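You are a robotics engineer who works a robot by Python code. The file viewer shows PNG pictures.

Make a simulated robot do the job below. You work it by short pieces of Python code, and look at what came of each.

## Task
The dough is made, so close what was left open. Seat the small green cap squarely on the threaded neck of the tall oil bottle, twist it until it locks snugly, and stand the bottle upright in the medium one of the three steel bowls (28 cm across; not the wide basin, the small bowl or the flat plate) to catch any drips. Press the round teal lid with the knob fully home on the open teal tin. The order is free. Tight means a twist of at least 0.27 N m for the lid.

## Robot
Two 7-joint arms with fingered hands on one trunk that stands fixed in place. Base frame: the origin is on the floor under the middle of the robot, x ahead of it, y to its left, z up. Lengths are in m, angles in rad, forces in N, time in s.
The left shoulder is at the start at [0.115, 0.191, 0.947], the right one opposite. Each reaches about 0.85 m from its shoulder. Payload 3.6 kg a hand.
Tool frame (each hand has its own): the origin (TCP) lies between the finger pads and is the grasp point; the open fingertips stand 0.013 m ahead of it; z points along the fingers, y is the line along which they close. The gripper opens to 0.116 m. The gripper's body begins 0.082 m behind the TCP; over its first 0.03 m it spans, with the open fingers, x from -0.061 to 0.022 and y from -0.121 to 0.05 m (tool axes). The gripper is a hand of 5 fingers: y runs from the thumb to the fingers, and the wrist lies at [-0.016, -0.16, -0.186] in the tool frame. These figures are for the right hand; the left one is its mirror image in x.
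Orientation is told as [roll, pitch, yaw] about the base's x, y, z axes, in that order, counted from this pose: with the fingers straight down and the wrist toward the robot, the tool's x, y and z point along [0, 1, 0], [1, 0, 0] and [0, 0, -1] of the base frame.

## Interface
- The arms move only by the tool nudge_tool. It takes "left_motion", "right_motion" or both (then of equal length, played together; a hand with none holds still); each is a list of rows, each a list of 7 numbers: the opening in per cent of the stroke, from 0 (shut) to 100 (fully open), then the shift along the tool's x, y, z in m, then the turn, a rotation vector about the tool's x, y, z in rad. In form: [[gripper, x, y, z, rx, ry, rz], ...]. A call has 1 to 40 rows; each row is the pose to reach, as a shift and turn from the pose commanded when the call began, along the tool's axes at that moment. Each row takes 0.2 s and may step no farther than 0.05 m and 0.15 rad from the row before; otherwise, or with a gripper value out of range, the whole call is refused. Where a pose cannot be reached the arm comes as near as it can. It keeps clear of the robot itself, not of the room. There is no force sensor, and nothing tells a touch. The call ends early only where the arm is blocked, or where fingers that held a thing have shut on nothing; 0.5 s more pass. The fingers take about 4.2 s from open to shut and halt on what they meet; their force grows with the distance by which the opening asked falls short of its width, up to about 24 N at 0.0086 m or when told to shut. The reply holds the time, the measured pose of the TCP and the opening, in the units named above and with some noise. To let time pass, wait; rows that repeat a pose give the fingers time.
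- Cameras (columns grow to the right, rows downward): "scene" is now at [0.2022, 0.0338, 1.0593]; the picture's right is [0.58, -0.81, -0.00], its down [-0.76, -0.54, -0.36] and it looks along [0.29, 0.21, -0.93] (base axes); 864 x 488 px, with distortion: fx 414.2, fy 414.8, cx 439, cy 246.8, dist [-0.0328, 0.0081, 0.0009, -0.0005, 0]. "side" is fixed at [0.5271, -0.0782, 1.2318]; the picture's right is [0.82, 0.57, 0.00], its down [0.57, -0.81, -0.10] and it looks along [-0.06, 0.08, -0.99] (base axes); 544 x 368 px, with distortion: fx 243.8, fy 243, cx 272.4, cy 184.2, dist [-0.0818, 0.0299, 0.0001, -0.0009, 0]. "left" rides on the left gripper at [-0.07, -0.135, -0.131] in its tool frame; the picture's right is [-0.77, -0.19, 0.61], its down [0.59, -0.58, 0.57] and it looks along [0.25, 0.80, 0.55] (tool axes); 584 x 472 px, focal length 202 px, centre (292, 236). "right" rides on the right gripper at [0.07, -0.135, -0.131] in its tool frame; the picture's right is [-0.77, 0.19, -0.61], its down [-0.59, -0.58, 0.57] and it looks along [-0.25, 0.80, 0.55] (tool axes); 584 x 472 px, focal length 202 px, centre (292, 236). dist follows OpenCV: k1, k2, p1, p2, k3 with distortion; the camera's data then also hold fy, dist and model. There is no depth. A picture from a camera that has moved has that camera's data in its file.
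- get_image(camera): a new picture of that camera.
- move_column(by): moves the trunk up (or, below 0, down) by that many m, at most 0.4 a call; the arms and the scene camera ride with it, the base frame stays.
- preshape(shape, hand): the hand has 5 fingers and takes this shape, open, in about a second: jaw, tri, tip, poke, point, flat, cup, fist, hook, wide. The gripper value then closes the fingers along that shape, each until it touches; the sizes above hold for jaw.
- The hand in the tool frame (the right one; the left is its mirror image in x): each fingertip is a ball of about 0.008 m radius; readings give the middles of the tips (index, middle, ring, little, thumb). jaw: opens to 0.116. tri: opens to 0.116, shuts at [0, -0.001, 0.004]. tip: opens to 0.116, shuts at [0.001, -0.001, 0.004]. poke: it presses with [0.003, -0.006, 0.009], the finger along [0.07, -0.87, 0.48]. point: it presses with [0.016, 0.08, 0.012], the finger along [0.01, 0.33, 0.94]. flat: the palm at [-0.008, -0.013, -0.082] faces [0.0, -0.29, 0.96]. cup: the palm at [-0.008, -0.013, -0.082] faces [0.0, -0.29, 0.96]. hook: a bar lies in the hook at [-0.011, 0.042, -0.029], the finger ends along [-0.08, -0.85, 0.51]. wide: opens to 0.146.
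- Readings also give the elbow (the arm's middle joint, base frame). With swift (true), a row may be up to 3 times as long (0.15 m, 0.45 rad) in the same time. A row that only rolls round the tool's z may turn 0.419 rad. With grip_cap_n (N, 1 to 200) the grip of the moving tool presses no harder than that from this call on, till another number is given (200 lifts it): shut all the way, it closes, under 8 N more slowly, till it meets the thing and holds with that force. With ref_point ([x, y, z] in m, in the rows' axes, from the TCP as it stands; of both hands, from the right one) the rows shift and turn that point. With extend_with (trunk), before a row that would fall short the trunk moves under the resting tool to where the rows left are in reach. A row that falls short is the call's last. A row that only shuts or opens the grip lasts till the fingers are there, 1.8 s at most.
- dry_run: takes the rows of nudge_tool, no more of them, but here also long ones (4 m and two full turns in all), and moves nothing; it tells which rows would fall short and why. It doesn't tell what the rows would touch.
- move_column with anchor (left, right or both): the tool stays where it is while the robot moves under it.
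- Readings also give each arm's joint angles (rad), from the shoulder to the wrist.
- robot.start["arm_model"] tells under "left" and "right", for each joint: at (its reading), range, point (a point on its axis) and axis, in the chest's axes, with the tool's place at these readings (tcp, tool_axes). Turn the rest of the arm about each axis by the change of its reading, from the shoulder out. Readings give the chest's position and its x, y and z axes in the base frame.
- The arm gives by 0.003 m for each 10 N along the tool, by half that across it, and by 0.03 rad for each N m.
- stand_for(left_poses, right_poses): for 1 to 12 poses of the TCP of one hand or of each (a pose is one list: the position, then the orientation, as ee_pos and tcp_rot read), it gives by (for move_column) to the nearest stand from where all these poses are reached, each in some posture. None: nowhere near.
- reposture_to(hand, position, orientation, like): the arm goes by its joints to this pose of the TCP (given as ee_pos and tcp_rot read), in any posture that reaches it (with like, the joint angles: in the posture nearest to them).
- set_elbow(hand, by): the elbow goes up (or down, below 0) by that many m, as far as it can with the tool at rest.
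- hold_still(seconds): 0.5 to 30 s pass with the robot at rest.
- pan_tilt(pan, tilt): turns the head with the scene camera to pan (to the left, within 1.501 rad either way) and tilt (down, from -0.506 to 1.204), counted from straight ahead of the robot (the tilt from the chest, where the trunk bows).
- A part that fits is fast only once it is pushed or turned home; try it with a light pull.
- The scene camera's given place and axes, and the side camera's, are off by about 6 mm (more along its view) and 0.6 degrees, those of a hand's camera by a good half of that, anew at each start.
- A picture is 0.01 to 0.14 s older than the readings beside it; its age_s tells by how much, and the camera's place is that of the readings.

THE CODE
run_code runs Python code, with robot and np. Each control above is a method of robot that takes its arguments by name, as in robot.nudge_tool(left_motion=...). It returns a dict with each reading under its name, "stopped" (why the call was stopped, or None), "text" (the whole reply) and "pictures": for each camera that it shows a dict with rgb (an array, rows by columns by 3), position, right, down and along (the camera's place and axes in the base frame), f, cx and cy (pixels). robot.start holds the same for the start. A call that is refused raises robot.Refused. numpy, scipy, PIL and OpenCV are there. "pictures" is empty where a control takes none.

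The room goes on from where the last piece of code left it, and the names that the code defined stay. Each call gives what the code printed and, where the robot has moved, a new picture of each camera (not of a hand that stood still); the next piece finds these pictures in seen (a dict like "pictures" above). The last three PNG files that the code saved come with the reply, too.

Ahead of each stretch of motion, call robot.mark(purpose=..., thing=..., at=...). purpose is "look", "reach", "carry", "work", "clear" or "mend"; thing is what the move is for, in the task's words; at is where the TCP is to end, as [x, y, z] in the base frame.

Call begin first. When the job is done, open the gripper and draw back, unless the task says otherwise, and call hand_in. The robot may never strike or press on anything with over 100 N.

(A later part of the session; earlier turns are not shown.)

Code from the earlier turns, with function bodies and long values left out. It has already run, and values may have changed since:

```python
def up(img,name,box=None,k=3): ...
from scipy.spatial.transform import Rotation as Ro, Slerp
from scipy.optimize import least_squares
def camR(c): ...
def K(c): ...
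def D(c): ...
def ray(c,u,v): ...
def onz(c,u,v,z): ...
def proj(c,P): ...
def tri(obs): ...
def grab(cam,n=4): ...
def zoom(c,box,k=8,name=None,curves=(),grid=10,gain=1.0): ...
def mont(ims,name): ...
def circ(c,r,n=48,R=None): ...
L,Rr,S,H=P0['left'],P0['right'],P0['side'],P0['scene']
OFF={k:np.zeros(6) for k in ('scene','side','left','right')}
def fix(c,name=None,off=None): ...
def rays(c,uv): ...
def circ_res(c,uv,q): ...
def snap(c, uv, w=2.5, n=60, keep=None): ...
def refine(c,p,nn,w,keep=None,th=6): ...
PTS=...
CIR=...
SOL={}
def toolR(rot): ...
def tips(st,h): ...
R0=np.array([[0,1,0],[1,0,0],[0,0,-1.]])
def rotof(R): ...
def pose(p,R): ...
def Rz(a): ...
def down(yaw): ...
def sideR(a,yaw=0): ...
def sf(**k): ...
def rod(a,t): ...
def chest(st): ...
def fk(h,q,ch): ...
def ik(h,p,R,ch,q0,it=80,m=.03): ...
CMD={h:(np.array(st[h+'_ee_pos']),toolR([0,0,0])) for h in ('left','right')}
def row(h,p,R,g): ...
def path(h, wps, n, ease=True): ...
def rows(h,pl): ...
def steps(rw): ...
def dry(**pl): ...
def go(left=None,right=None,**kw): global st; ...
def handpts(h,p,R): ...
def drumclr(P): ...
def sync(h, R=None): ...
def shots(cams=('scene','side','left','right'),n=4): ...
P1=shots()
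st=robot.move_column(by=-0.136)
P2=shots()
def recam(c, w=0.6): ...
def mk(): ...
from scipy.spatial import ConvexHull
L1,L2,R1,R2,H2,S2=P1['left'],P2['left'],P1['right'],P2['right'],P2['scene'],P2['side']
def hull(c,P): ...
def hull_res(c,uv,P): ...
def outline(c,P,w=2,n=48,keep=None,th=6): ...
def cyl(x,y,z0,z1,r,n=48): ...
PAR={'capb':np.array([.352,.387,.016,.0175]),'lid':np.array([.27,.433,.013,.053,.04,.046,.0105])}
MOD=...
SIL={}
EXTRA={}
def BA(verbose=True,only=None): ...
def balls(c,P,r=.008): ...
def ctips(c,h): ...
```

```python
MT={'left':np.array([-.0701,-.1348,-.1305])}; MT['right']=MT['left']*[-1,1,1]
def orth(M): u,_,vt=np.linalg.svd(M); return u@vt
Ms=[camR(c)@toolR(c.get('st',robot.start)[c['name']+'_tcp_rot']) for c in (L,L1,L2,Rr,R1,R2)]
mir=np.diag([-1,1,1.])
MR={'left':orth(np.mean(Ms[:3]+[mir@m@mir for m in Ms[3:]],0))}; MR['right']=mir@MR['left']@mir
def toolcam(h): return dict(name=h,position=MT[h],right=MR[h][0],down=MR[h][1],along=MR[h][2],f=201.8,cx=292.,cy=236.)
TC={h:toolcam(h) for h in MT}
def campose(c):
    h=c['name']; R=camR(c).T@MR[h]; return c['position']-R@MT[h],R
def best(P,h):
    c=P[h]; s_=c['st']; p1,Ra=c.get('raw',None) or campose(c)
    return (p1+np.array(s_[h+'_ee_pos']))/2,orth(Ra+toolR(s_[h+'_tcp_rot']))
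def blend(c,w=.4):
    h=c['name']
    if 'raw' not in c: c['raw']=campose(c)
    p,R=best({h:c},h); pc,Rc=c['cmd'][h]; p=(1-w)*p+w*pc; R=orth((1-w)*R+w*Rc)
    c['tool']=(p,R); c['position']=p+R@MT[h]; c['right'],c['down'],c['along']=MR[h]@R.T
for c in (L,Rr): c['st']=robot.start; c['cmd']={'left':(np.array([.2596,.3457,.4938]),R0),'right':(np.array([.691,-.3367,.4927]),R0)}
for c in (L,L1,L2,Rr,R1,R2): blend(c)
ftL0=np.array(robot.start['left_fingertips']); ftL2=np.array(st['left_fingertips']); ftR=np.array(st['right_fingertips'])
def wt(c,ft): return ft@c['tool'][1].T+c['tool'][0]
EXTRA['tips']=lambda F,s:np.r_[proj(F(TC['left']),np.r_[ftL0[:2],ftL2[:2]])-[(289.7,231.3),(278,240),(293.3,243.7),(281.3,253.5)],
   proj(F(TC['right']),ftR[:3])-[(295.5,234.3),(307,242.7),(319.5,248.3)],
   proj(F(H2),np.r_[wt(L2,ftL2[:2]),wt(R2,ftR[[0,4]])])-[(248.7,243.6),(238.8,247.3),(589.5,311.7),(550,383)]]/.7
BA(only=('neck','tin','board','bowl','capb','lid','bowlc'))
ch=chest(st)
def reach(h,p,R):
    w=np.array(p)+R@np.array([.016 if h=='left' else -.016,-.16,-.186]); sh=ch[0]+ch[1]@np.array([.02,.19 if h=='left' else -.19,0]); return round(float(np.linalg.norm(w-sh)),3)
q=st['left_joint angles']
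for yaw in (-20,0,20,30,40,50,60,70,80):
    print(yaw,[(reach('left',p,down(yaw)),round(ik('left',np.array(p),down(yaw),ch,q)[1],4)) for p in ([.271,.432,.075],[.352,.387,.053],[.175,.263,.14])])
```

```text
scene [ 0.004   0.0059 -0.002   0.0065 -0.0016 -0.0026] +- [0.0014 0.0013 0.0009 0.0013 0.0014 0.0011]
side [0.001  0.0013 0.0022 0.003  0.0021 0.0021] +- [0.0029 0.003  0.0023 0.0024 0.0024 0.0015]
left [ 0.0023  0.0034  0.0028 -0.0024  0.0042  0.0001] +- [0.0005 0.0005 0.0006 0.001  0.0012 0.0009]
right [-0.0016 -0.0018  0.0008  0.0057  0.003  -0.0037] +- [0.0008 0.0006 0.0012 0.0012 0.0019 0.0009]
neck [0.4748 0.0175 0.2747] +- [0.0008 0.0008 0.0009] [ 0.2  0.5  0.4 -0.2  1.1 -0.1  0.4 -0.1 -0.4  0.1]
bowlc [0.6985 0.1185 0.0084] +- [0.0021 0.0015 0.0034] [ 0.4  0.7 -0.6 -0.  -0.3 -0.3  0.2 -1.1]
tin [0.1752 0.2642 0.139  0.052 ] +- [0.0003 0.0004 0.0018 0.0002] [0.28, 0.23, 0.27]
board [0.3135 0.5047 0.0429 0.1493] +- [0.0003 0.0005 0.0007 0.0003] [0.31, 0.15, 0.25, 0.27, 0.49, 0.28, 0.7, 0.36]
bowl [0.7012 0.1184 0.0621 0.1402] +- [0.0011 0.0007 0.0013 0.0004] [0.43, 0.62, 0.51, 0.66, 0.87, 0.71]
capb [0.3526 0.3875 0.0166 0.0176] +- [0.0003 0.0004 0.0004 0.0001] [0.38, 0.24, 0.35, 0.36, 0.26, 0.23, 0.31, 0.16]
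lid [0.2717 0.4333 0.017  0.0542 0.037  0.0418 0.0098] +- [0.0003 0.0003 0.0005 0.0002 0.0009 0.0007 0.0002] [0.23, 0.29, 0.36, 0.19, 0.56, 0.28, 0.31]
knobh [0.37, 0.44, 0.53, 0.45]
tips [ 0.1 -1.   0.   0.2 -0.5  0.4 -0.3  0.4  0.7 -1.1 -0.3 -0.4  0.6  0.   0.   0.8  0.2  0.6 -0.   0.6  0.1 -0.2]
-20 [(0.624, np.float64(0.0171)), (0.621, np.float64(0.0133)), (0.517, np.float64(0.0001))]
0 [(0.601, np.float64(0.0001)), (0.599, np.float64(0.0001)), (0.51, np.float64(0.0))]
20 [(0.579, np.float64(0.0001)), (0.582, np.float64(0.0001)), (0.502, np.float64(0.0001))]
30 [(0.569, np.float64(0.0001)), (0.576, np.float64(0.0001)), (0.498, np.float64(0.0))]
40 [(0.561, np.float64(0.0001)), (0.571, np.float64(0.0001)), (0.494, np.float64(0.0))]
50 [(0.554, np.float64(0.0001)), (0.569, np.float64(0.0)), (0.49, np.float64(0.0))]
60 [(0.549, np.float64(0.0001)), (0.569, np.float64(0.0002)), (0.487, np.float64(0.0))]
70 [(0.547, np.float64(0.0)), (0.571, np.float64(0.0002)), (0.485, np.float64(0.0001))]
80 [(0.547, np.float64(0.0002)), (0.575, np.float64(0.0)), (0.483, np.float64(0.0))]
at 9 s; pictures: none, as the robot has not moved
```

```python
tgt=[.2717,.4333,.084]
pl=path('left',[(1,tgt,down(45),36)],9); dry(left=pl)
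robot.mark(purpose='reach',thing='round teal lid with the knob',at=tgt)
go(left=pl)
def shots(cams=('scene','side','left','right'),n=4,w=.4):
    o={k:grab(k,n) for k in cams}
    for k in o:
        o[k]['name']=k; o[k]['st']=st; o[k]['cmd']=dict(CMD)
        if k in MT: blend(o[k],w)
    return o
P3=shots(); L3=P3['left']; H3=P3['scene']
ft=np.array(st['left_fingertips']); print(ft)
mont([zoom(fix(L3),(235,215,365,365),6,curves=[(balls(fix(L3),wt(L3,ft)),'red'),(MOD['lid'](SOL),'yellow'),(MOD['knobh'](SOL),'blue')]),zoom(fix(L3),(265,235,325,320),11)],'a.png')
zoom(fix(H3),(235,235,345,335),9,'b.png',curves=[(balls(fix(H3),wt(L3,ft)),'red')])
```

```text
{'left_motion': (np.float64(0.0247), np.float64(0.031))}
every row is in reach
left fingertips at the last pose, as now bent (base frame): [[0.307, 0.455, 0.079], [0.293, 0.469, 0.079], [0.281, 0.481, 0.085], [0.272, 0.495, 0.1], [0.243, 0.404, 0.079]]
t 11.1 stopped None
left pos [0.2721, 0.4346, 0.0845] rot [0.0, 0.0, 0.785] gap 0.0442 err [0.0004 0.0013 0.0005] [-0.      0.     -0.0004] q [-0.005, 0.295, 0.0, 1.061, -1.682, -0.445, 2.595]
[[-0.0094  0.0283  0.0051]
 [ 0.0102  0.0291  0.0041]
 [ 0.0272  0.0284 -0.001 ]
 [ 0.0436  0.0334 -0.0157]
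 [ 0.0001 -0.0294  0.0062]]
at 11 s; pictures: scene, left, side, a.png, b.png
```

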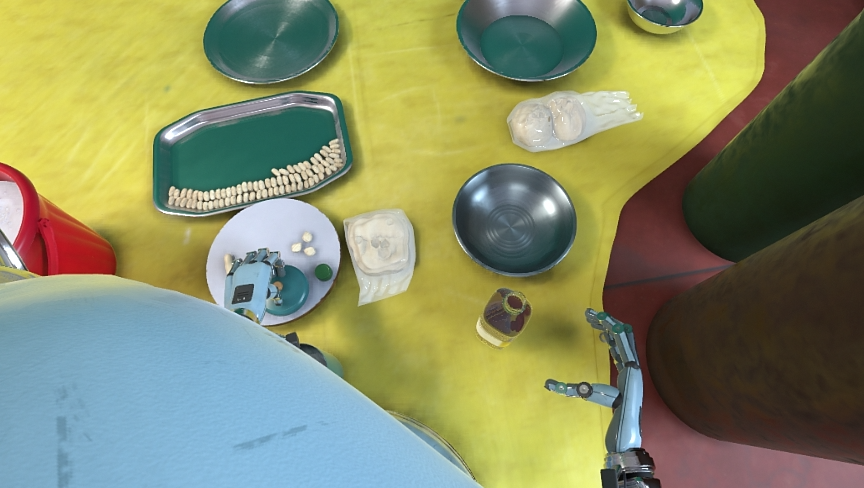

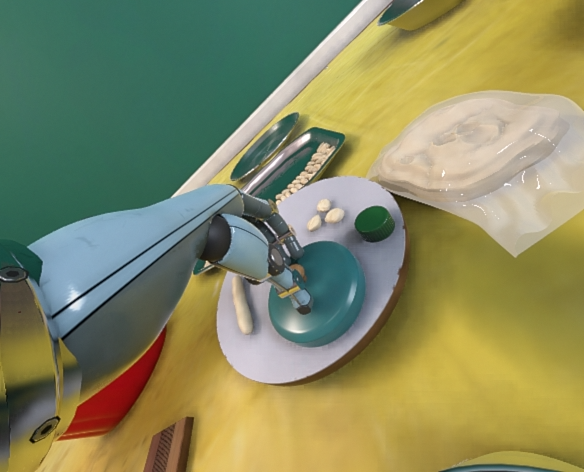

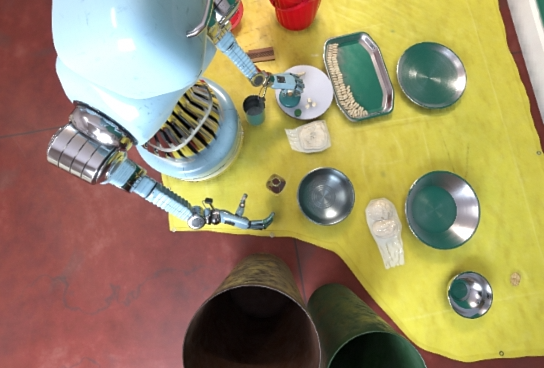

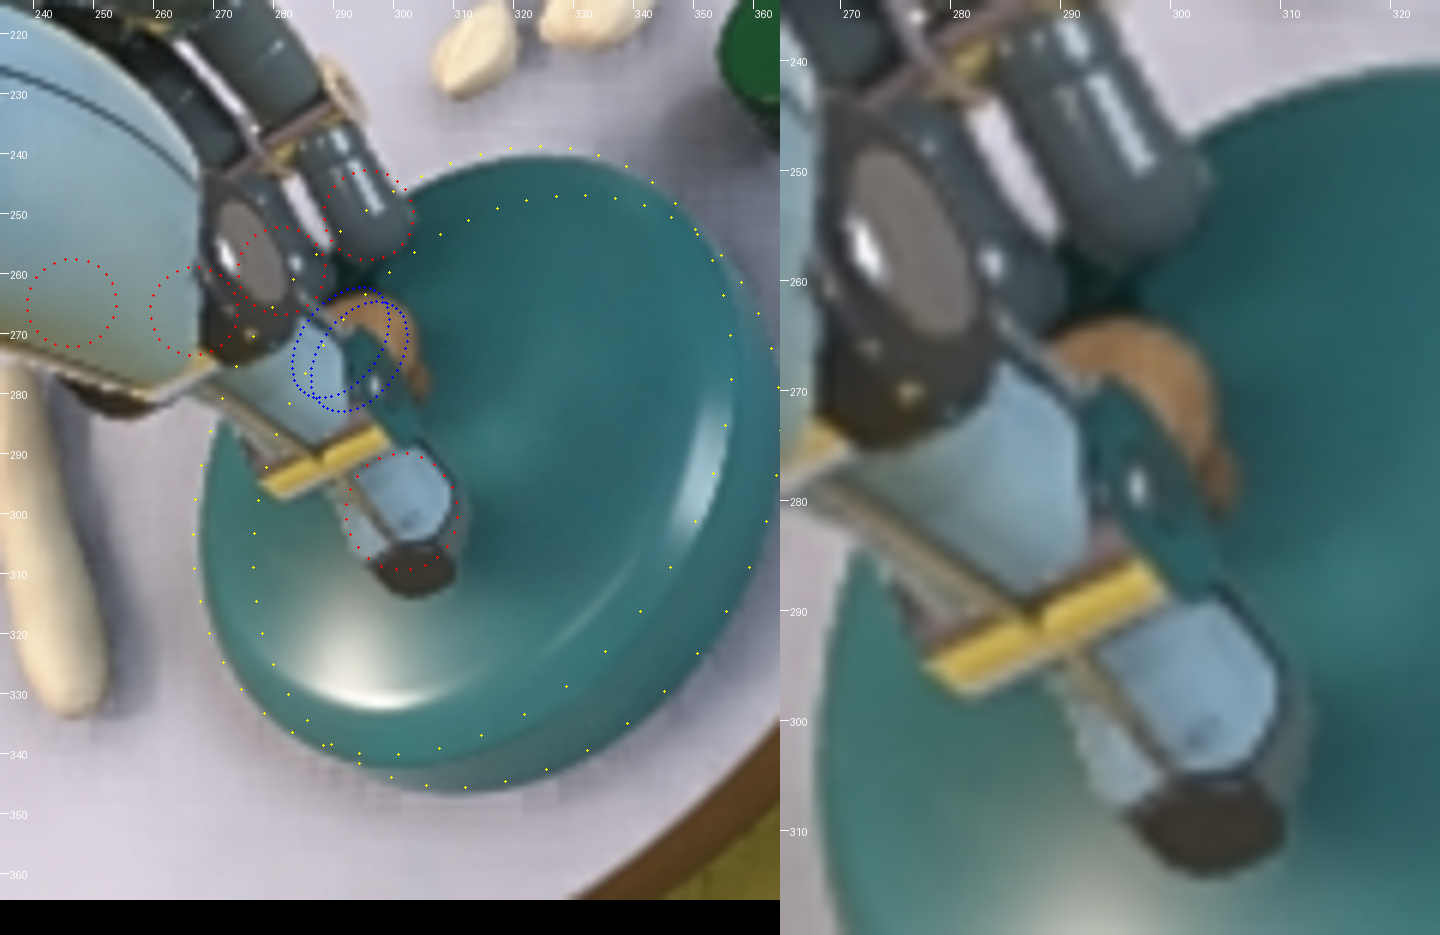

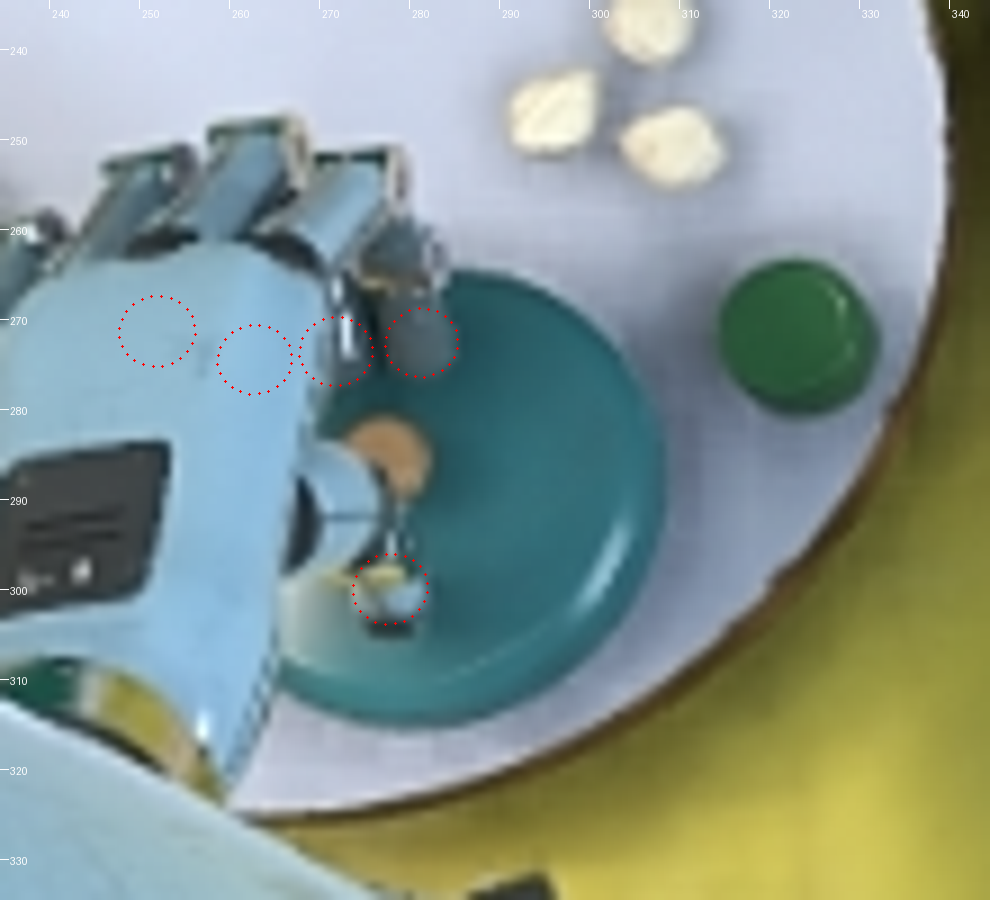

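```python
tgt=np.array([.2717,.4333,.081])
robot.mark(purpose='reach',thing='round teal lid with the knob',at=tgt.tolist())
go(left=[(tgt,down(45),30),(tgt,down(45),0)])
P4=shots(); L4=P4['left']; H4=P4['scene']
ft=np.array(st['left_fingertips']); print(ft)
mont([zoom(fix(L4),(235,215,375,365),6,curves=[(balls(fix(L4),wt(L4,ft)),'red'),(MOD['lid'](SOL),'yellow')]),zoom(fix(H4),(235,235,345,335),8,curves=[(MOD['lid'](SOL),'yellow')])],'a.png')
```

```text
t 13.0 stopped None
left pos [0.2717, 0.4336, 0.0811] rot [0.0, 0.004, 0.787] gap 0.012 err [0.     0.0003 0.0001] [-0.0028  0.0028  0.0016] q [0.003, 0.298, -0.005, 1.047, -1.686, -0.445, 2.608]
[[-0.0083  0.0134  0.0035]
 [ 0.0096  0.0153  0.0041]
 [ 0.0269  0.0081 -0.0004]
 [ 0.0433  0.0132 -0.0159]
 [ 0.0009 -0.0138  0.0034]]
at 13 s; pictures: scene, left, side, a.png
```

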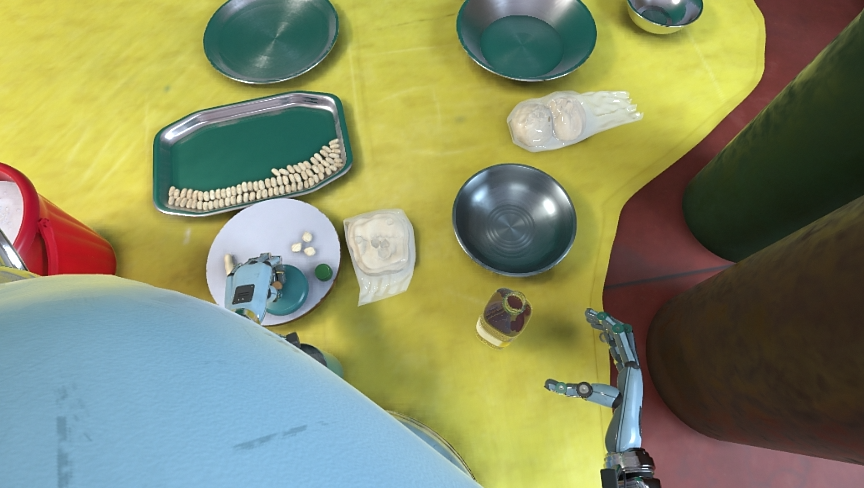

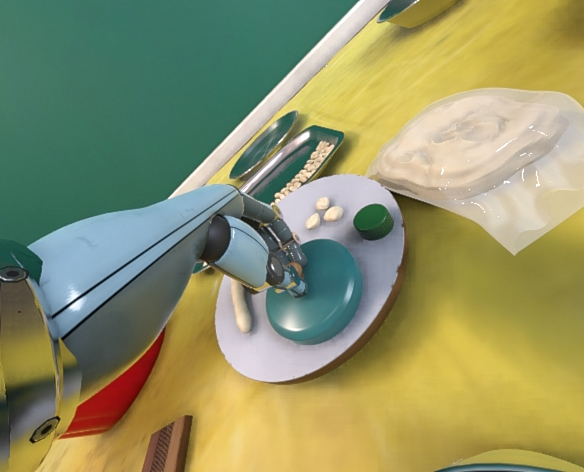

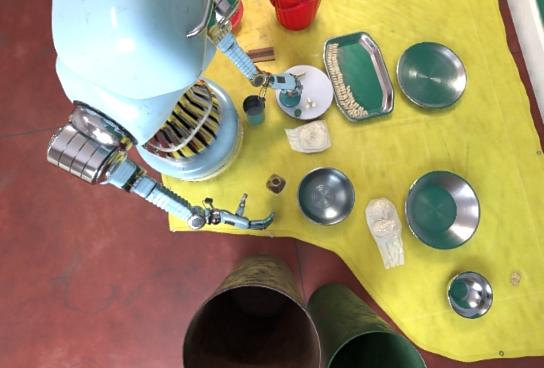

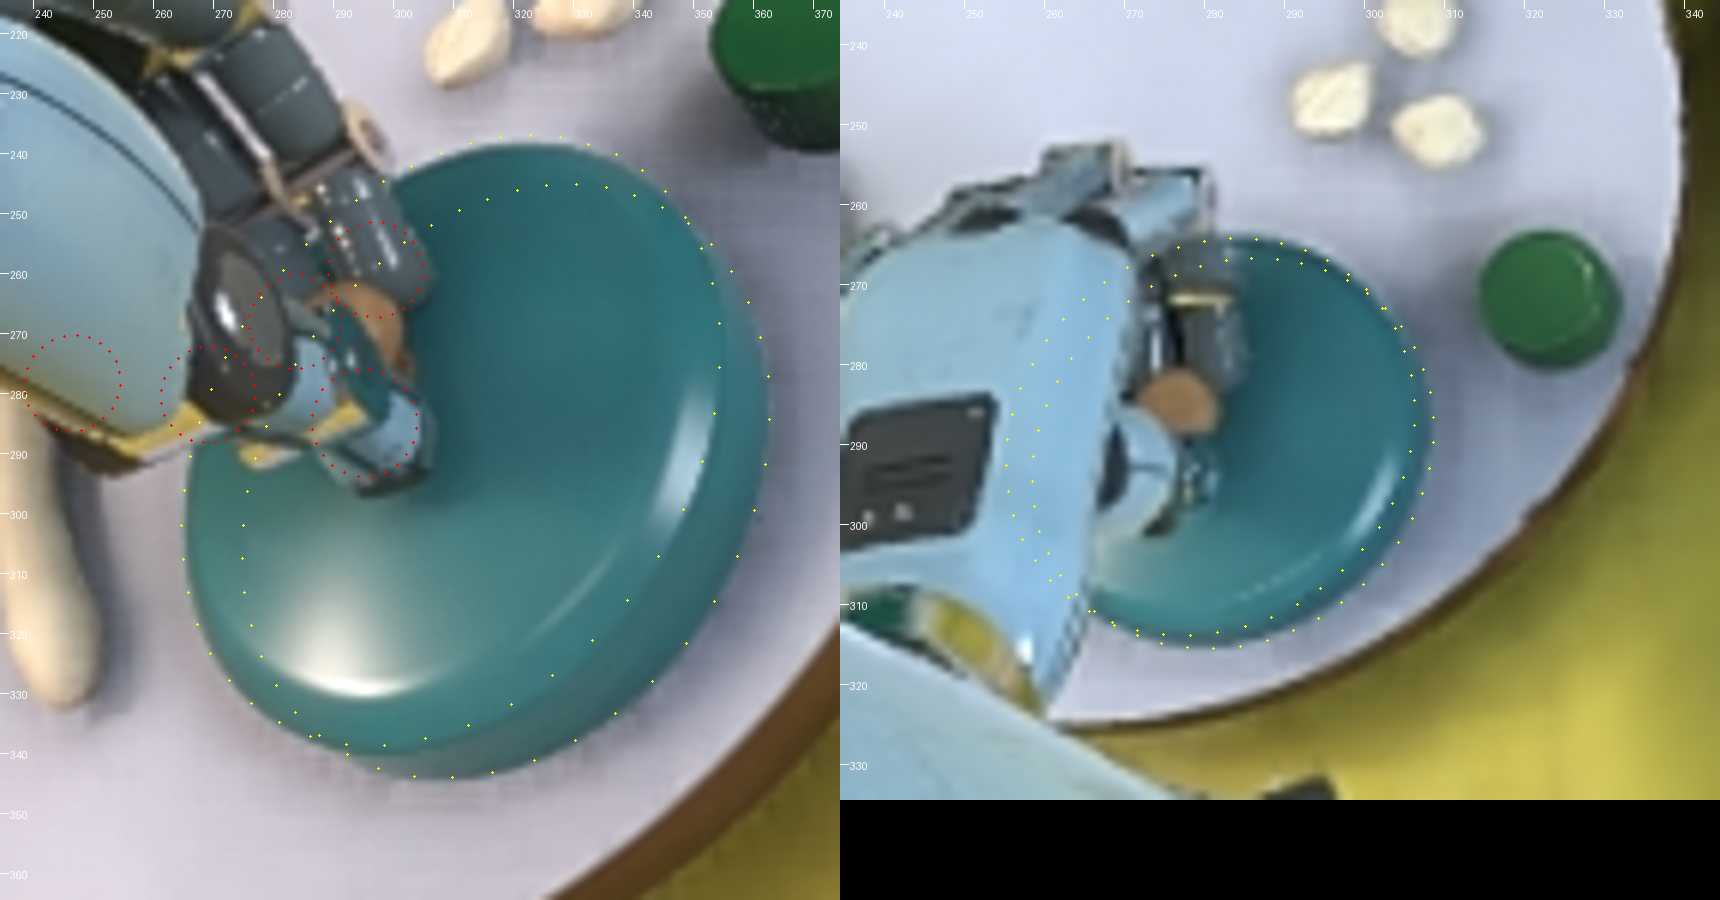

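```python
tin=SOL['tin'].copy()
pl=path('left',[(.3,[.2717,.4333,.16],down(42),0),(.62,[.237,.37,.228],down(22),0),(1,[tin[0],tin[1],.23],down(-8),0)],15,ease=False); dry(left=pl)
robot.mark(purpose='carry',thing='round teal lid with the knob',at=[float(tin[0]),float(tin[1]),.165])
go(left=pl)
P5=shots(); L5=P5['left']; H5=P5['scene']
print(st['left_fingertips'])
def lidm(c,dz=.038):
    p,R=c['tool']; return cyl(0,0,dz,dz-.017,.0542)@R.T+p
mont([zoom(fix(L5),(245,215,425,415),5,curves=[(circ(tin[:3],tin[3]),'red'),(lidm(L5),'yellow')]),zoom(fix(P5['side']),(215,60,295,135),10,curves=[(circ(tin[:3],tin[3]),'red'),(lidm(L5),'yellow')])],'a.png')
```

```text
{'left_motion': (np.float64(0.0245), np.float64(0.101))}
every row is in reach
left fingertips at the last pose, as now bent (base frame): [[0.187, 0.254, 0.226], [0.192, 0.271, 0.226], [0.188, 0.29, 0.231], [0.194, 0.305, 0.246], [0.162, 0.267, 0.227]]
t 16.5 stopped None
left pos [0.175, 0.2646, 0.2313] rot [0.004, 0.0, -0.136] gap 0.0099 err [-0.0002  0.0004  0.0013] [ 0.004  -0.0005  0.0036] q [-0.527, 0.679, -0.443, 1.726, -2.192, -0.524, 2.613]
[[-0.0091, 0.012, 0.0045], [0.0099, 0.0128, 0.005], [0.0267, 0.0063, -0.0014], [0.044, 0.009, -0.0161], [0.0014, -0.0155, 0.0023]]
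at 16 s; pictures: scene, left, side, a.png
```

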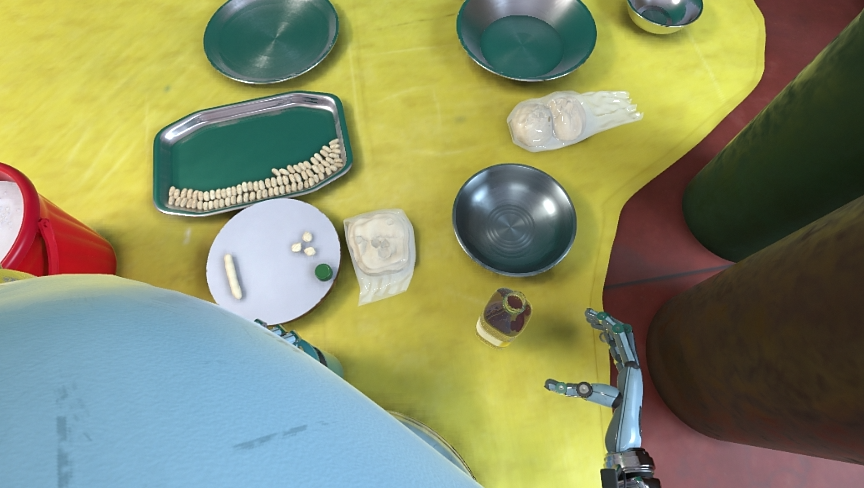

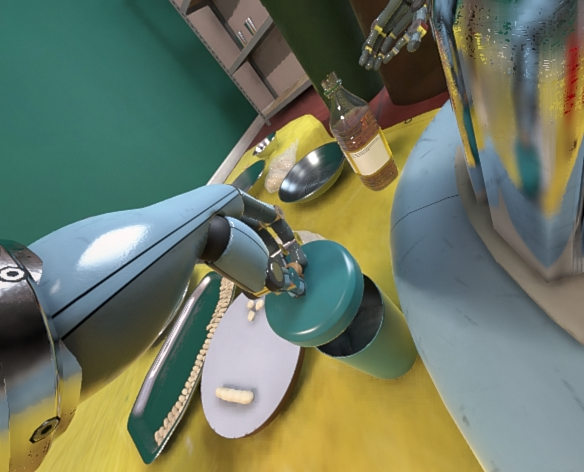

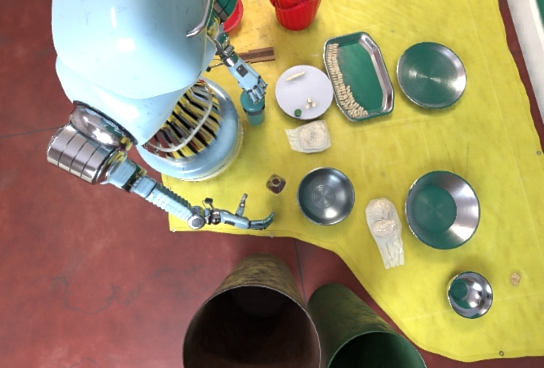

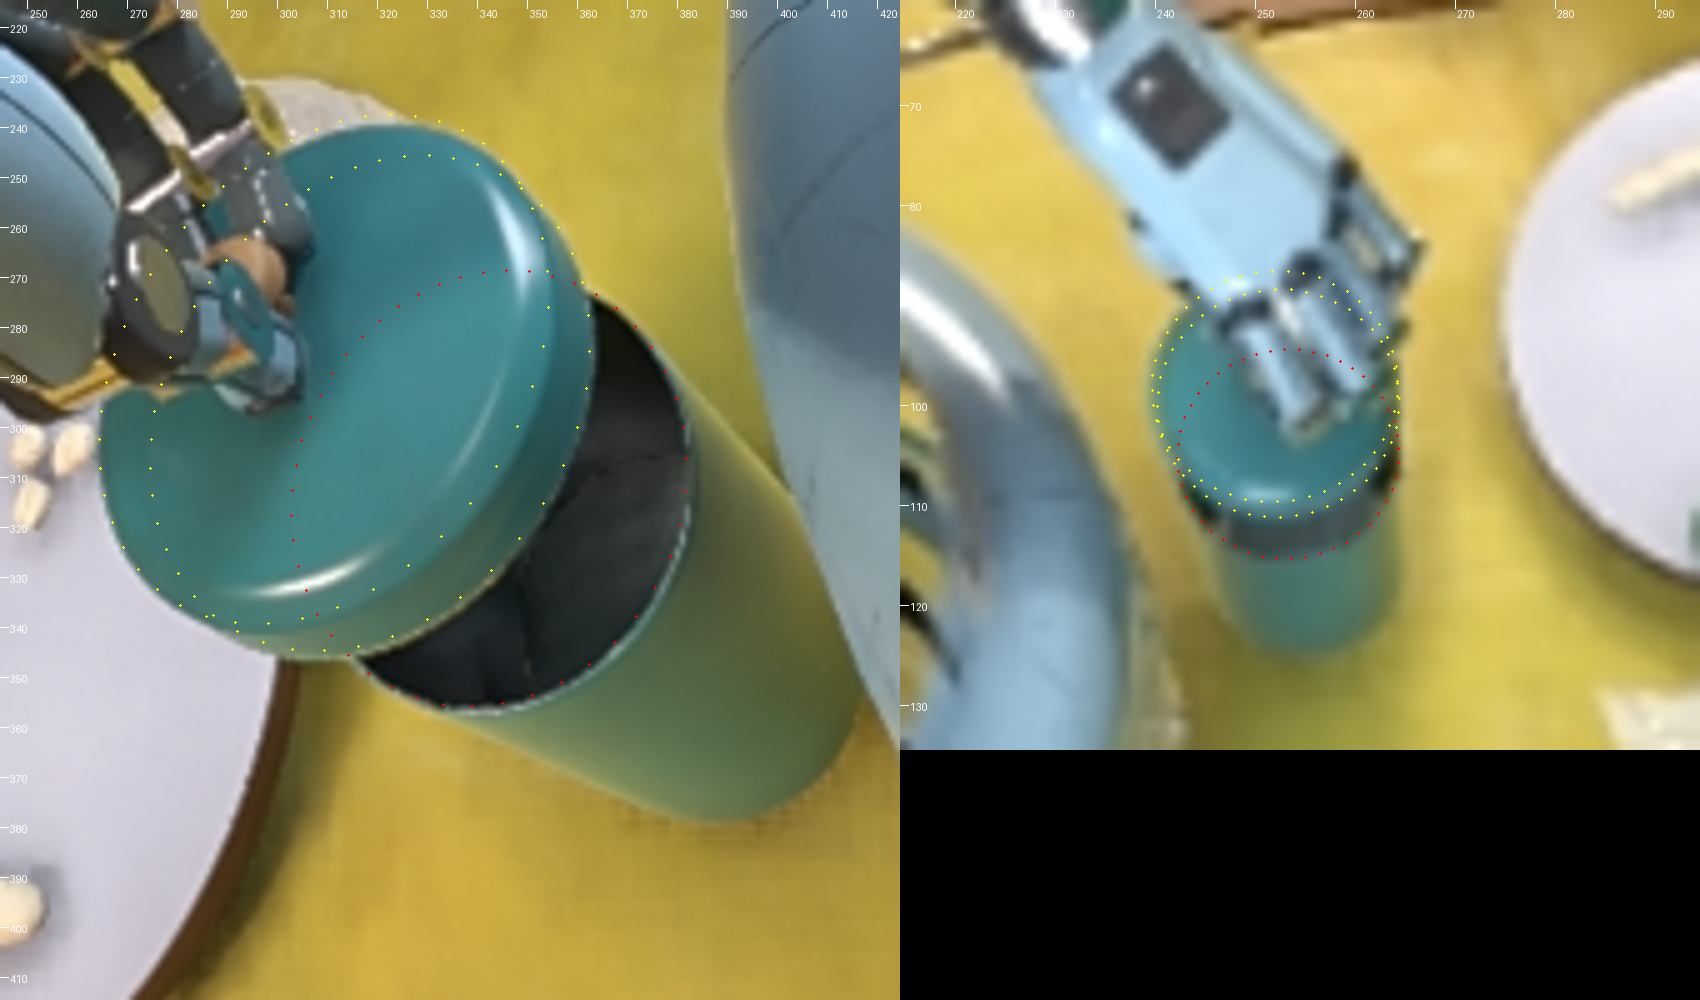

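```python
def lidshape(h1,r,r2,h2): return np.r_[cyl(0,0,0,h1,r,72),circ([0,0,h2],r2,72)]
PAR['lid2']=np.array([.050,.019]); SOL['lid2']=PAR['lid2'].copy(); SOL['lid'][2]=.014
MOD['lid']=lambda s:lidshape(*s['lid'][2:4],*s['lid2'])+[*s['lid'][:2],s['board'][2]]
EXTRA['lid2']=lambda F,s:(s['lid2']-[.050,.019])/.002
kl=lambda u,v:u>306 or v>297
SIL['lid']=SIL['lid'][:7]+[(c,outline(fix(c),MOD['lid'](SOL),2.5,70,keep=kl)) for c in (L3,)]
SIL['capb']=SIL['capb'][:8]+[(c,outline(fix(c),MOD['capb'](SOL),2.5,40)) for c in (L3,L4)]
rim5=np.array([(320.5,350.2),(328,354.5),(336,356.5),(344,356.2),(352,353.8),(360,349.6),(368,343.3),(374.5,335.5),(379.5,326),(382.3,315),(382.8,305),(381.2,295)])
CIR['tin']=(0,CIR['tin'][1][:3]+[(L5,rim5)])
MOD['tinb']=lambda s:cyl(*s['tin'][:2],s['tinz'][0],s['tin'][2],s['tinz'][1],72)
PAR['tinz']=np.array([.003,.052]); SOL['tinz']=PAR['tinz'].copy()
SIL['tinb']=[(L5,outline(fix(L5),MOD['tinb'](SOL),2.5,90,keep=lambda u,v:(v>358) or (385<u<400)))]
BA(only=('neck','tin','tinz','board','capb','lid','lid2'))
LS=lidshape(*SOL['lid'][2:4],*SOL['lid2'])
def fitheld(c,shape,x0,keep,prior=None,w=3,n=90,show=None):
    # pose of a held round thing in the tool frame (x,y,z of the bottom centre, tilt)
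    tc=fix(dict(TC[c['name']],rgb=c['rgb'])); x=np.array(x0,float)
    def Pm(x): return (shape*[1,1,-1])@Ro.from_rotvec([x[3],x[4],0]).as_matrix().T+x[:3]
    for it in range(2):
        uv=outline(tc,Pm(x),w if it==0 else 1.5,n,keep=keep)
        so=least_squares(lambda x:np.r_[hull_res(tc,uv,Pm(x))/.3,prior(x) if prior else []],x,loss='soft_l1',x_scale=[.001]*3+[.01]*2); x=so.x
    print(x,'+-',np.sqrt(np.diag(np.linalg.inv(so.jac.T@so.jac))),'rms',hull_res(tc,uv,Pm(x)).std().round(2),len(uv))
    return x
for c in (L3,L4,L5): xl=fitheld(c,LS,[0,0,.039,0,0],kl)
```

```text
scene [ 0.0044  0.0055 -0.0021  0.0068 -0.0012 -0.0022] +- [0.0014 0.0013 0.0009 0.0013 0.0014 0.0011]
side [0.0018 0.0024 0.0015 0.0025 0.0024 0.0024] +- [0.003  0.0033 0.0023 0.0025 0.0025 0.0014]
left [0.0018 0.0028 0.003  0.     0.0038 0.0004] +- [0.0004 0.0004 0.0005 0.0008 0.0009 0.0008]
right [-0.001  -0.0017  0.0019  0.0065  0.0035 -0.0029] +- [0.0008 0.0007 0.0011 0.0012 0.0019 0.0009]
neck [0.4756 0.0175 0.2737] +- [0.0008 0.0008 0.0009] [ 0.3  0.6  0.5 -0.3  1.1 -0.2  0.3 -0.1 -0.4  0.1]
tin [0.1751 0.2641 0.1385 0.0521] +- [0.0003 0.0003 0.0009 0.0002] [0.31, 0.24, 0.28, 0.28]
board [0.3133 0.5058 0.041  0.1499] +- [0.0003 0.0004 0.0005 0.0002] [0.29, 0.15, 0.25, 0.29, 0.55, 0.29, 0.66, 0.32]
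capb [0.3528 0.3881 0.0167 0.0176] +- [0.0003 0.0003 0.0003 0.0001] [0.37, 0.27, 0.42, 0.36, 0.32, 0.23, 0.29, 0.16, 0.3, 0.31]
lid [0.2715 0.4343 0.0161 0.0546 0.0369 0.0419 0.0098] +- [0.0002 0.0003 0.0004 0.0001 0.0008 0.0007 0.0002] [0.2, 0.34, 0.42, 0.18, 0.57, 0.24, 0.2, 0.37]
lid2 [0.0509 0.0202] +- [0.0014 0.0011] [0.4 0.6]
tinz [0.0046 0.0524] +- [0.0015 0.0003] None
knobh [0.35, 0.49, 0.58, 0.44]
tinb [0.73]
tips [ 0.5 -1.   0.5  0.2  0.   0.5  0.2  0.4  0.1 -1.4 -0.8 -0.7  0.2 -0.2  0.   0.8  0.2  0.6 -0.2  0.8 -0.2 -0.1]
[ 0.0005  0.0002  0.0433  0.0002 -0.0032] +- [0.0001 0.0002 0.0002 0.0056 0.0043] rms 0.3 71
[ 0.0013  0.0021  0.0403 -0.0188  0.0039] +- [0.0001 0.0002 0.0002 0.0055 0.0042] rms 0.25 69
[ 0.0016  0.      0.0397 -0.0061  0.0236] +- [0.0001 0.0002 0.0002 0.0053 0.0048] rms 0.25 69
at 16 s; pictures: none, as the robot has not moved
```

```python
tin=SOL['tin'].copy()
Rl=down(-8)@Ro.from_rotvec([0,-.02,0]).as_matrix(); offl=np.array([.0014,0,.0397])
def lidtcp(zb,d=(0,0)): return np.array([tin[0]+d[0],tin[1]+d[1],zb])-Rl@offl
robot.mark(purpose='carry',thing='round teal lid with the knob',at=lidtcp(.142).tolist())
go(left=path('left',[(1,lidtcp(.142),Rl,0)],6))
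P6=shots(); L6=P6['left']
xl=fitheld(L6,LS,xl,kl)
def held(c,shape,x): return ((shape*[1,1,-1])@Ro.from_rotvec([x[3],x[4],0]).as_matrix().T+x[:3])@c['tool'][1].T+c['tool'][0]
print(held(L6,np.zeros((1,3)),xl),L6['raw'][0]-CMD['left'][0])
mont([zoom(fix(L6),(245,215,425,400),5,curves=[(MOD['tinb'](SOL),'red'),(held(L6,LS,xl),'yellow')]),zoom(fix(L6),(245,215,425,400),5)],'a.png')
```

```text
t 18.0 stopped None
left pos [0.1747, 0.2626, 0.181] rot [-0.025, -0.003, -0.136] gap 0.0097 err [-0.0003 -0.0009 -0.0007] [-0.0054 -0.0023  0.0036] q [-0.36, 0.667, -0.557, 1.501, -2.217, -0.613, 2.724]
[ 0.0014 -0.      0.0396  0.0057  0.0162] +- [0.0001 0.0002 0.0002 0.0055 0.0049] rms 0.43 67
[[0.1748 0.2637 0.142 ]] [-0.0008 -0.      0.0003]
at 18 s; pictures: scene, left, side, a.png
```

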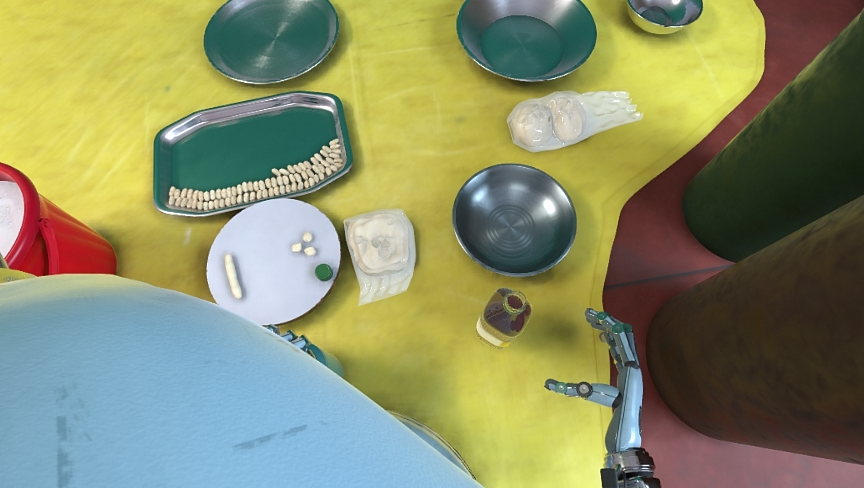

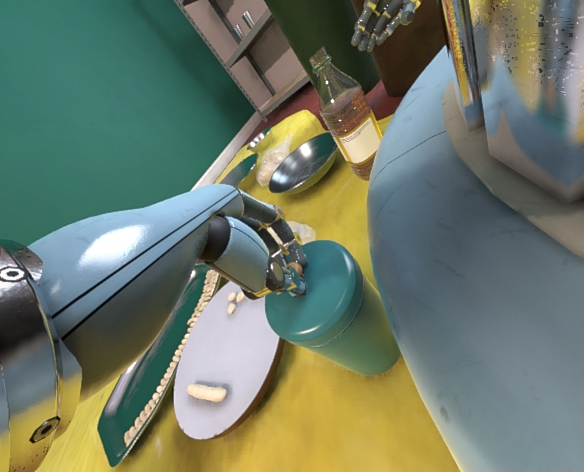

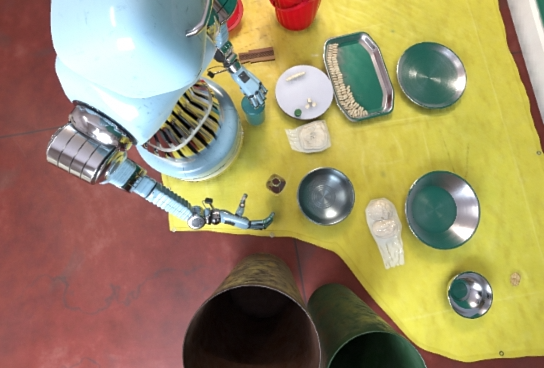

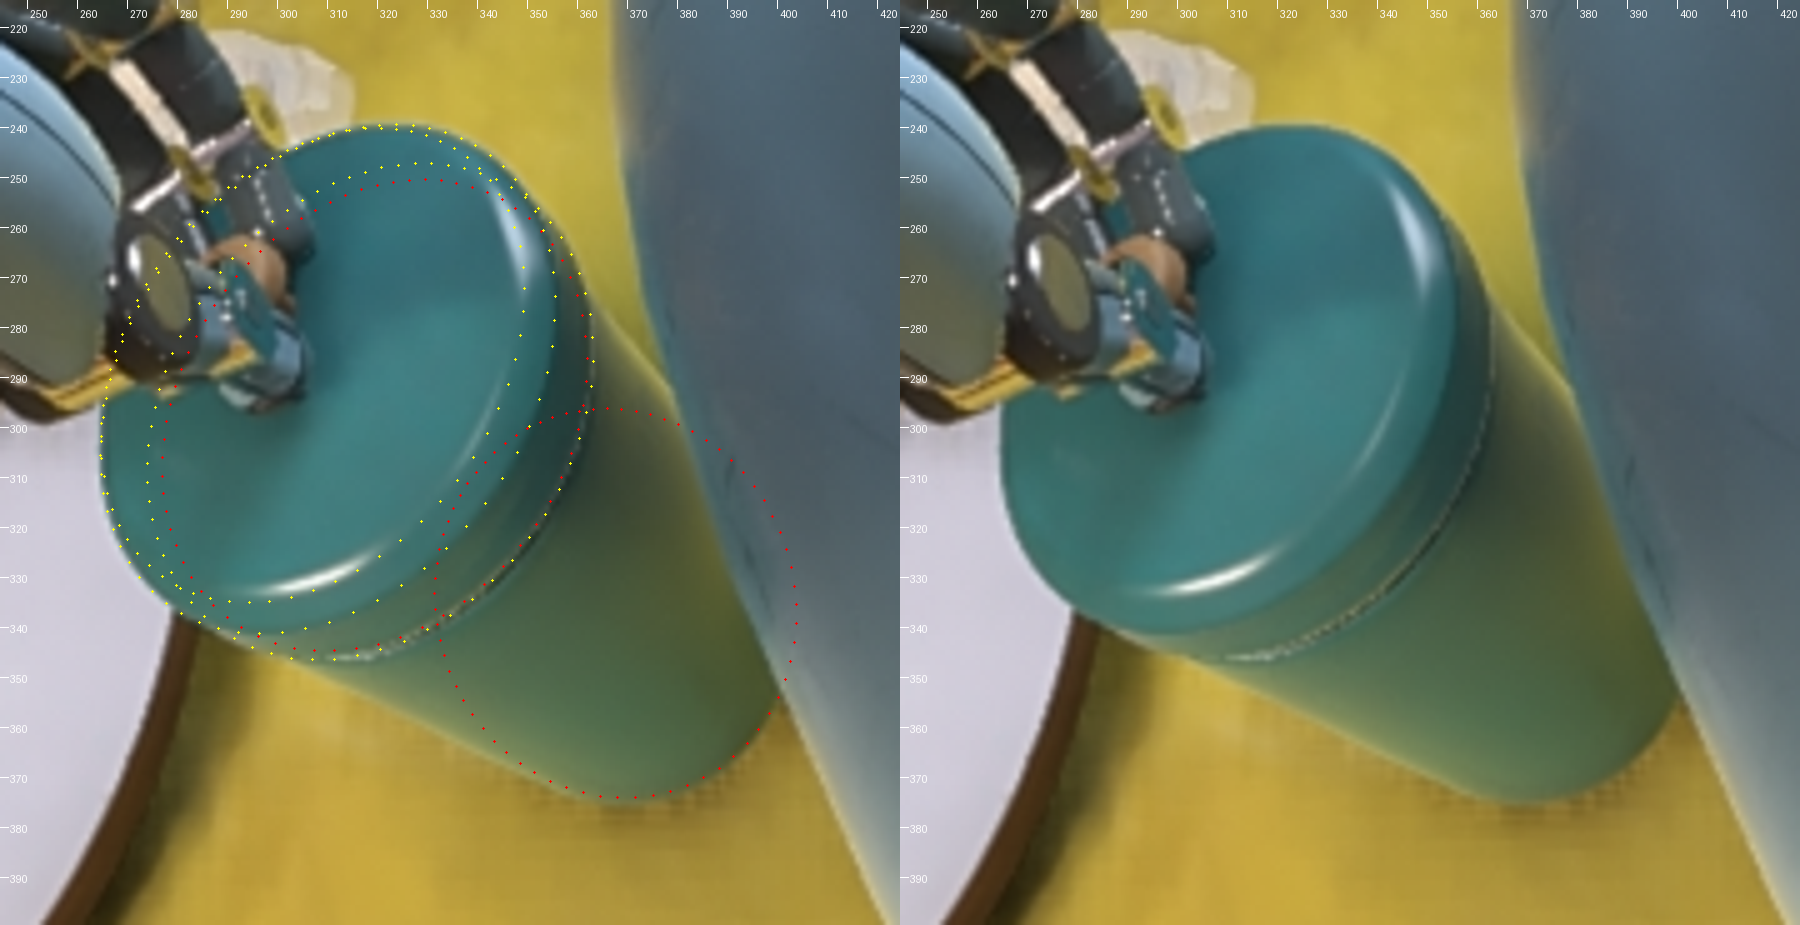

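```python
dl=(-.0003,0)
robot.mark(purpose='work',thing='round teal lid with the knob',at=lidtcp(.118,dl).tolist())
go(left=path('left',[(1,lidtcp(.118,dl),Rl,0)],7,ease=False))
P7=shots(w=0); L7=P7['left']
xl=fitheld(L7,LS,xl,kl); print(st['left_fingertips'])
print(held(L7,np.zeros((1,3)),xl),L7['raw'][0]-CMD['left'][0])
mont([zoom(fix(L7),(245,215,425,400),5,curves=[(MOD['tinb'](SOL),'red'),(held(L7,LS,xl),'yellow')]),zoom(fix(L7),(245,215,425,400),5)],'a.png')
```

```text
t 19.6 stopped None
left pos [0.1757, 0.2634, 0.1622] rot [-0.025, -0.003, -0.134] gap 0.0103 err [ 0.001  -0.0001  0.0045] [-0.0054 -0.0023  0.0056] q [-0.3, 0.639, -0.579, 1.401, -2.253, -0.639, 2.777]
[ 0.0021 -0.0004  0.0388  0.0328  0.0203] +- [0.0001 0.0002 0.0002 0.0054 0.0041] rms 0.36 67
[[-0.0091, 0.012, 0.0045], [0.0093, 0.0123, 0.0046], [0.0267, 0.0063, -0.0014], [0.044, 0.009, -0.0161], [0.0009, -0.0149, 0.0032]]
[[0.1749 0.2643 0.1228]] [-0.0004 -0.0006  0.0033]
at 20 s; pictures: scene, left, side, a.png
```

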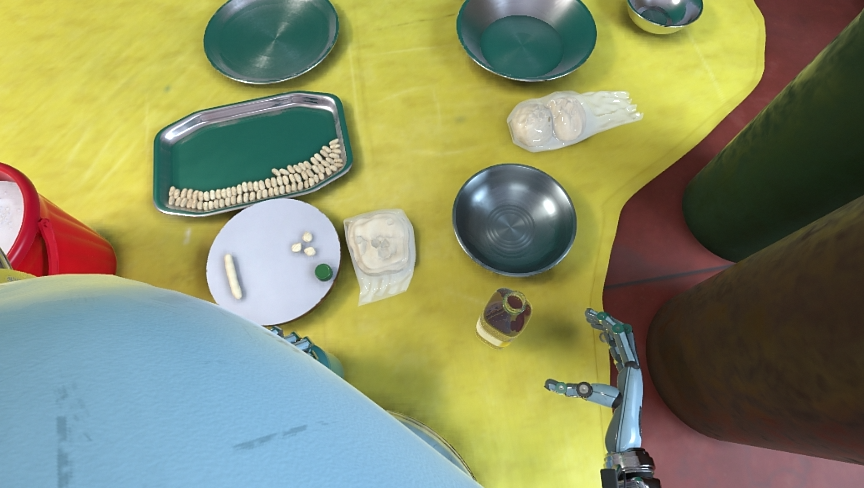

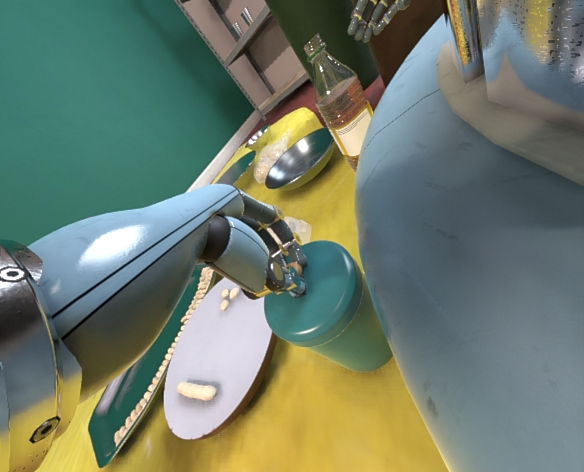

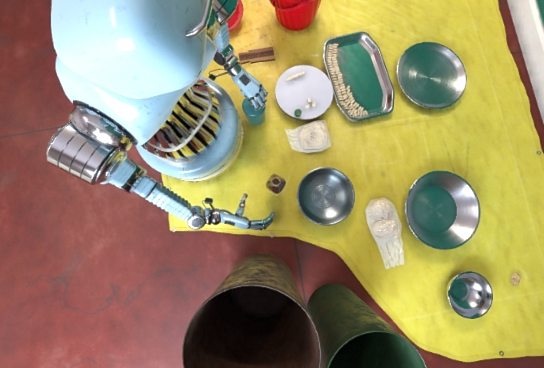

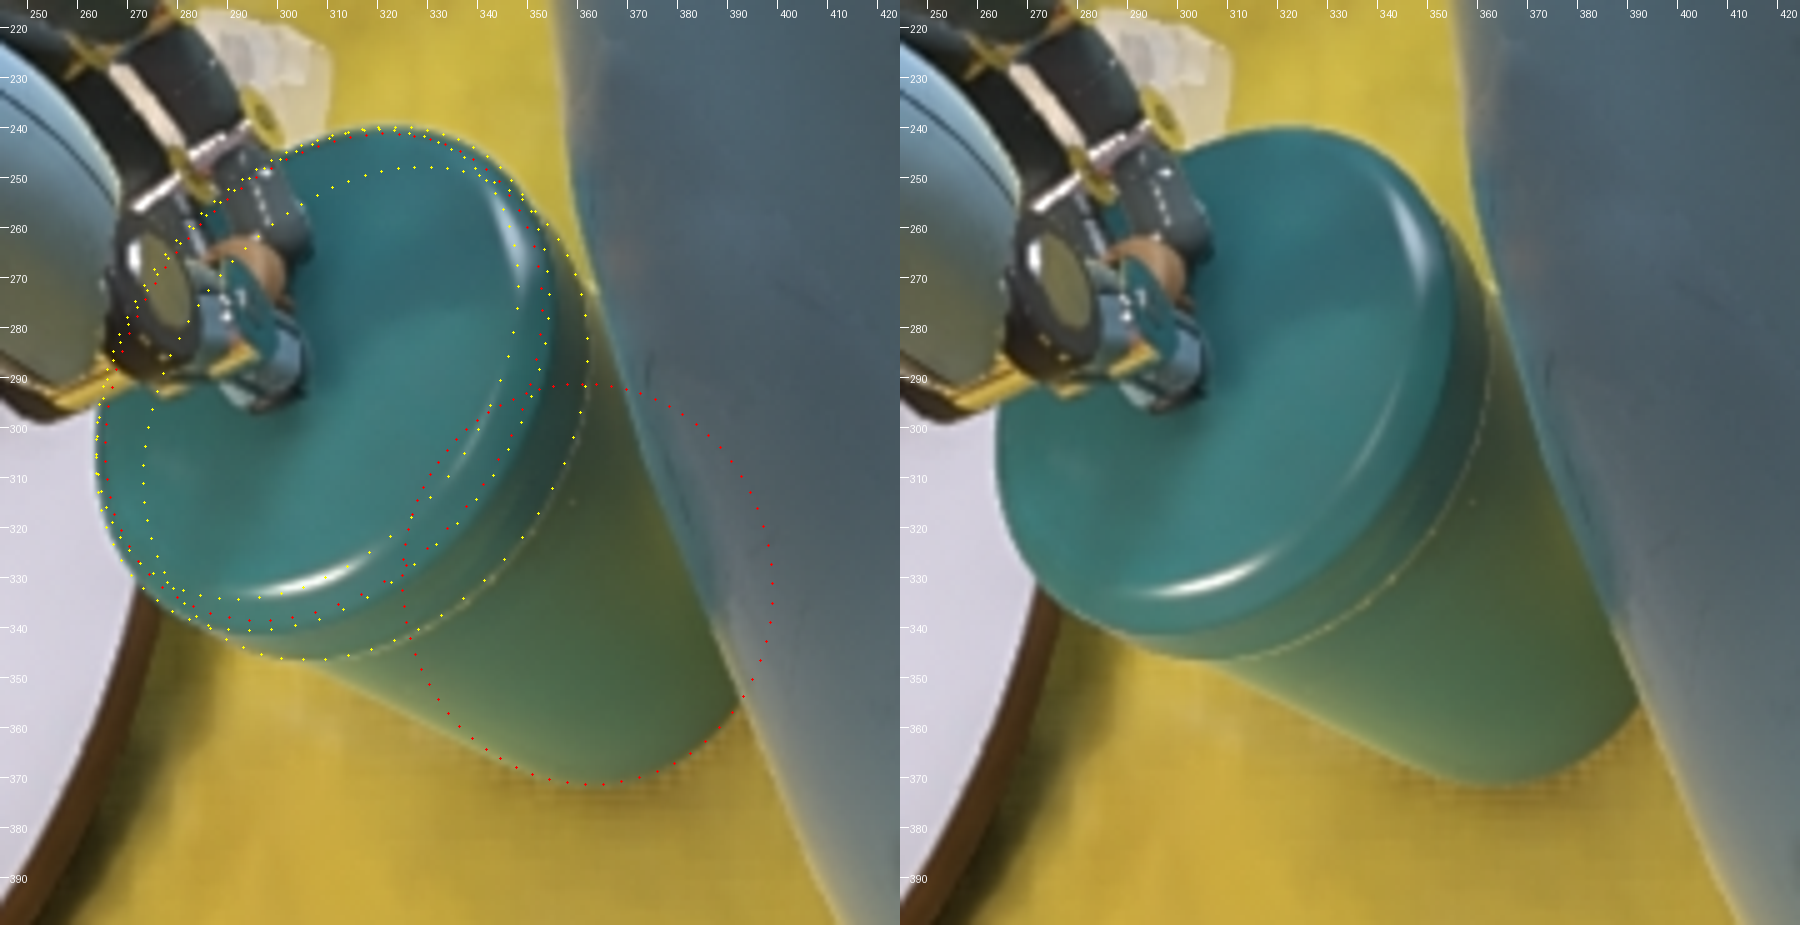

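```python
robot.mark(purpose='work',thing='round teal lid with the knob',at=lidtcp(.109,dl).tolist())
go(left=path('left',[(1,lidtcp(.109,dl),Rl,0)],4,ease=False))
P8=shots(w=0); L8=P8['left']
xl=fitheld(L8,LS,xl,kl); print(st['left_fingertips'])
print(held(L8,np.zeros((1,3)),xl),L8['raw'][0]-CMD['left'][0])
mont([zoom(fix(L8),(245,215,425,400),5,curves=[(MOD['tinb'](SOL),'red'),(held(L8,LS,xl),'yellow')]),zoom(fix(L8),(245,215,425,400),5)],'a.png')
```

```text
t 20.6 stopped None
left pos [0.1756, 0.2632, 0.1619] rot [-0.027, 0.0, -0.134] gap 0.0106 err [ 0.0009 -0.0003  0.0132] [-0.0069  0.001   0.0056] q [-0.284, 0.663, -0.62, 1.407, -2.189, -0.656, 2.742]
[ 0.0023 -0.0001  0.0385  0.0264  0.0178] +- [0.0001 0.0002 0.0002 0.0052 0.0041] rms 0.32 67
[[-0.0091, 0.012, 0.0045], [0.0093, 0.0123, 0.0046], [0.0267, 0.0063, -0.0014], [0.044, 0.009, -0.0161], [0.0009, -0.0149, 0.0032]]
[[0.1753 0.2646 0.123 ]] [ 0.0001 -0.0002  0.0124]
at 21 s; pictures: scene, side, a.png
```

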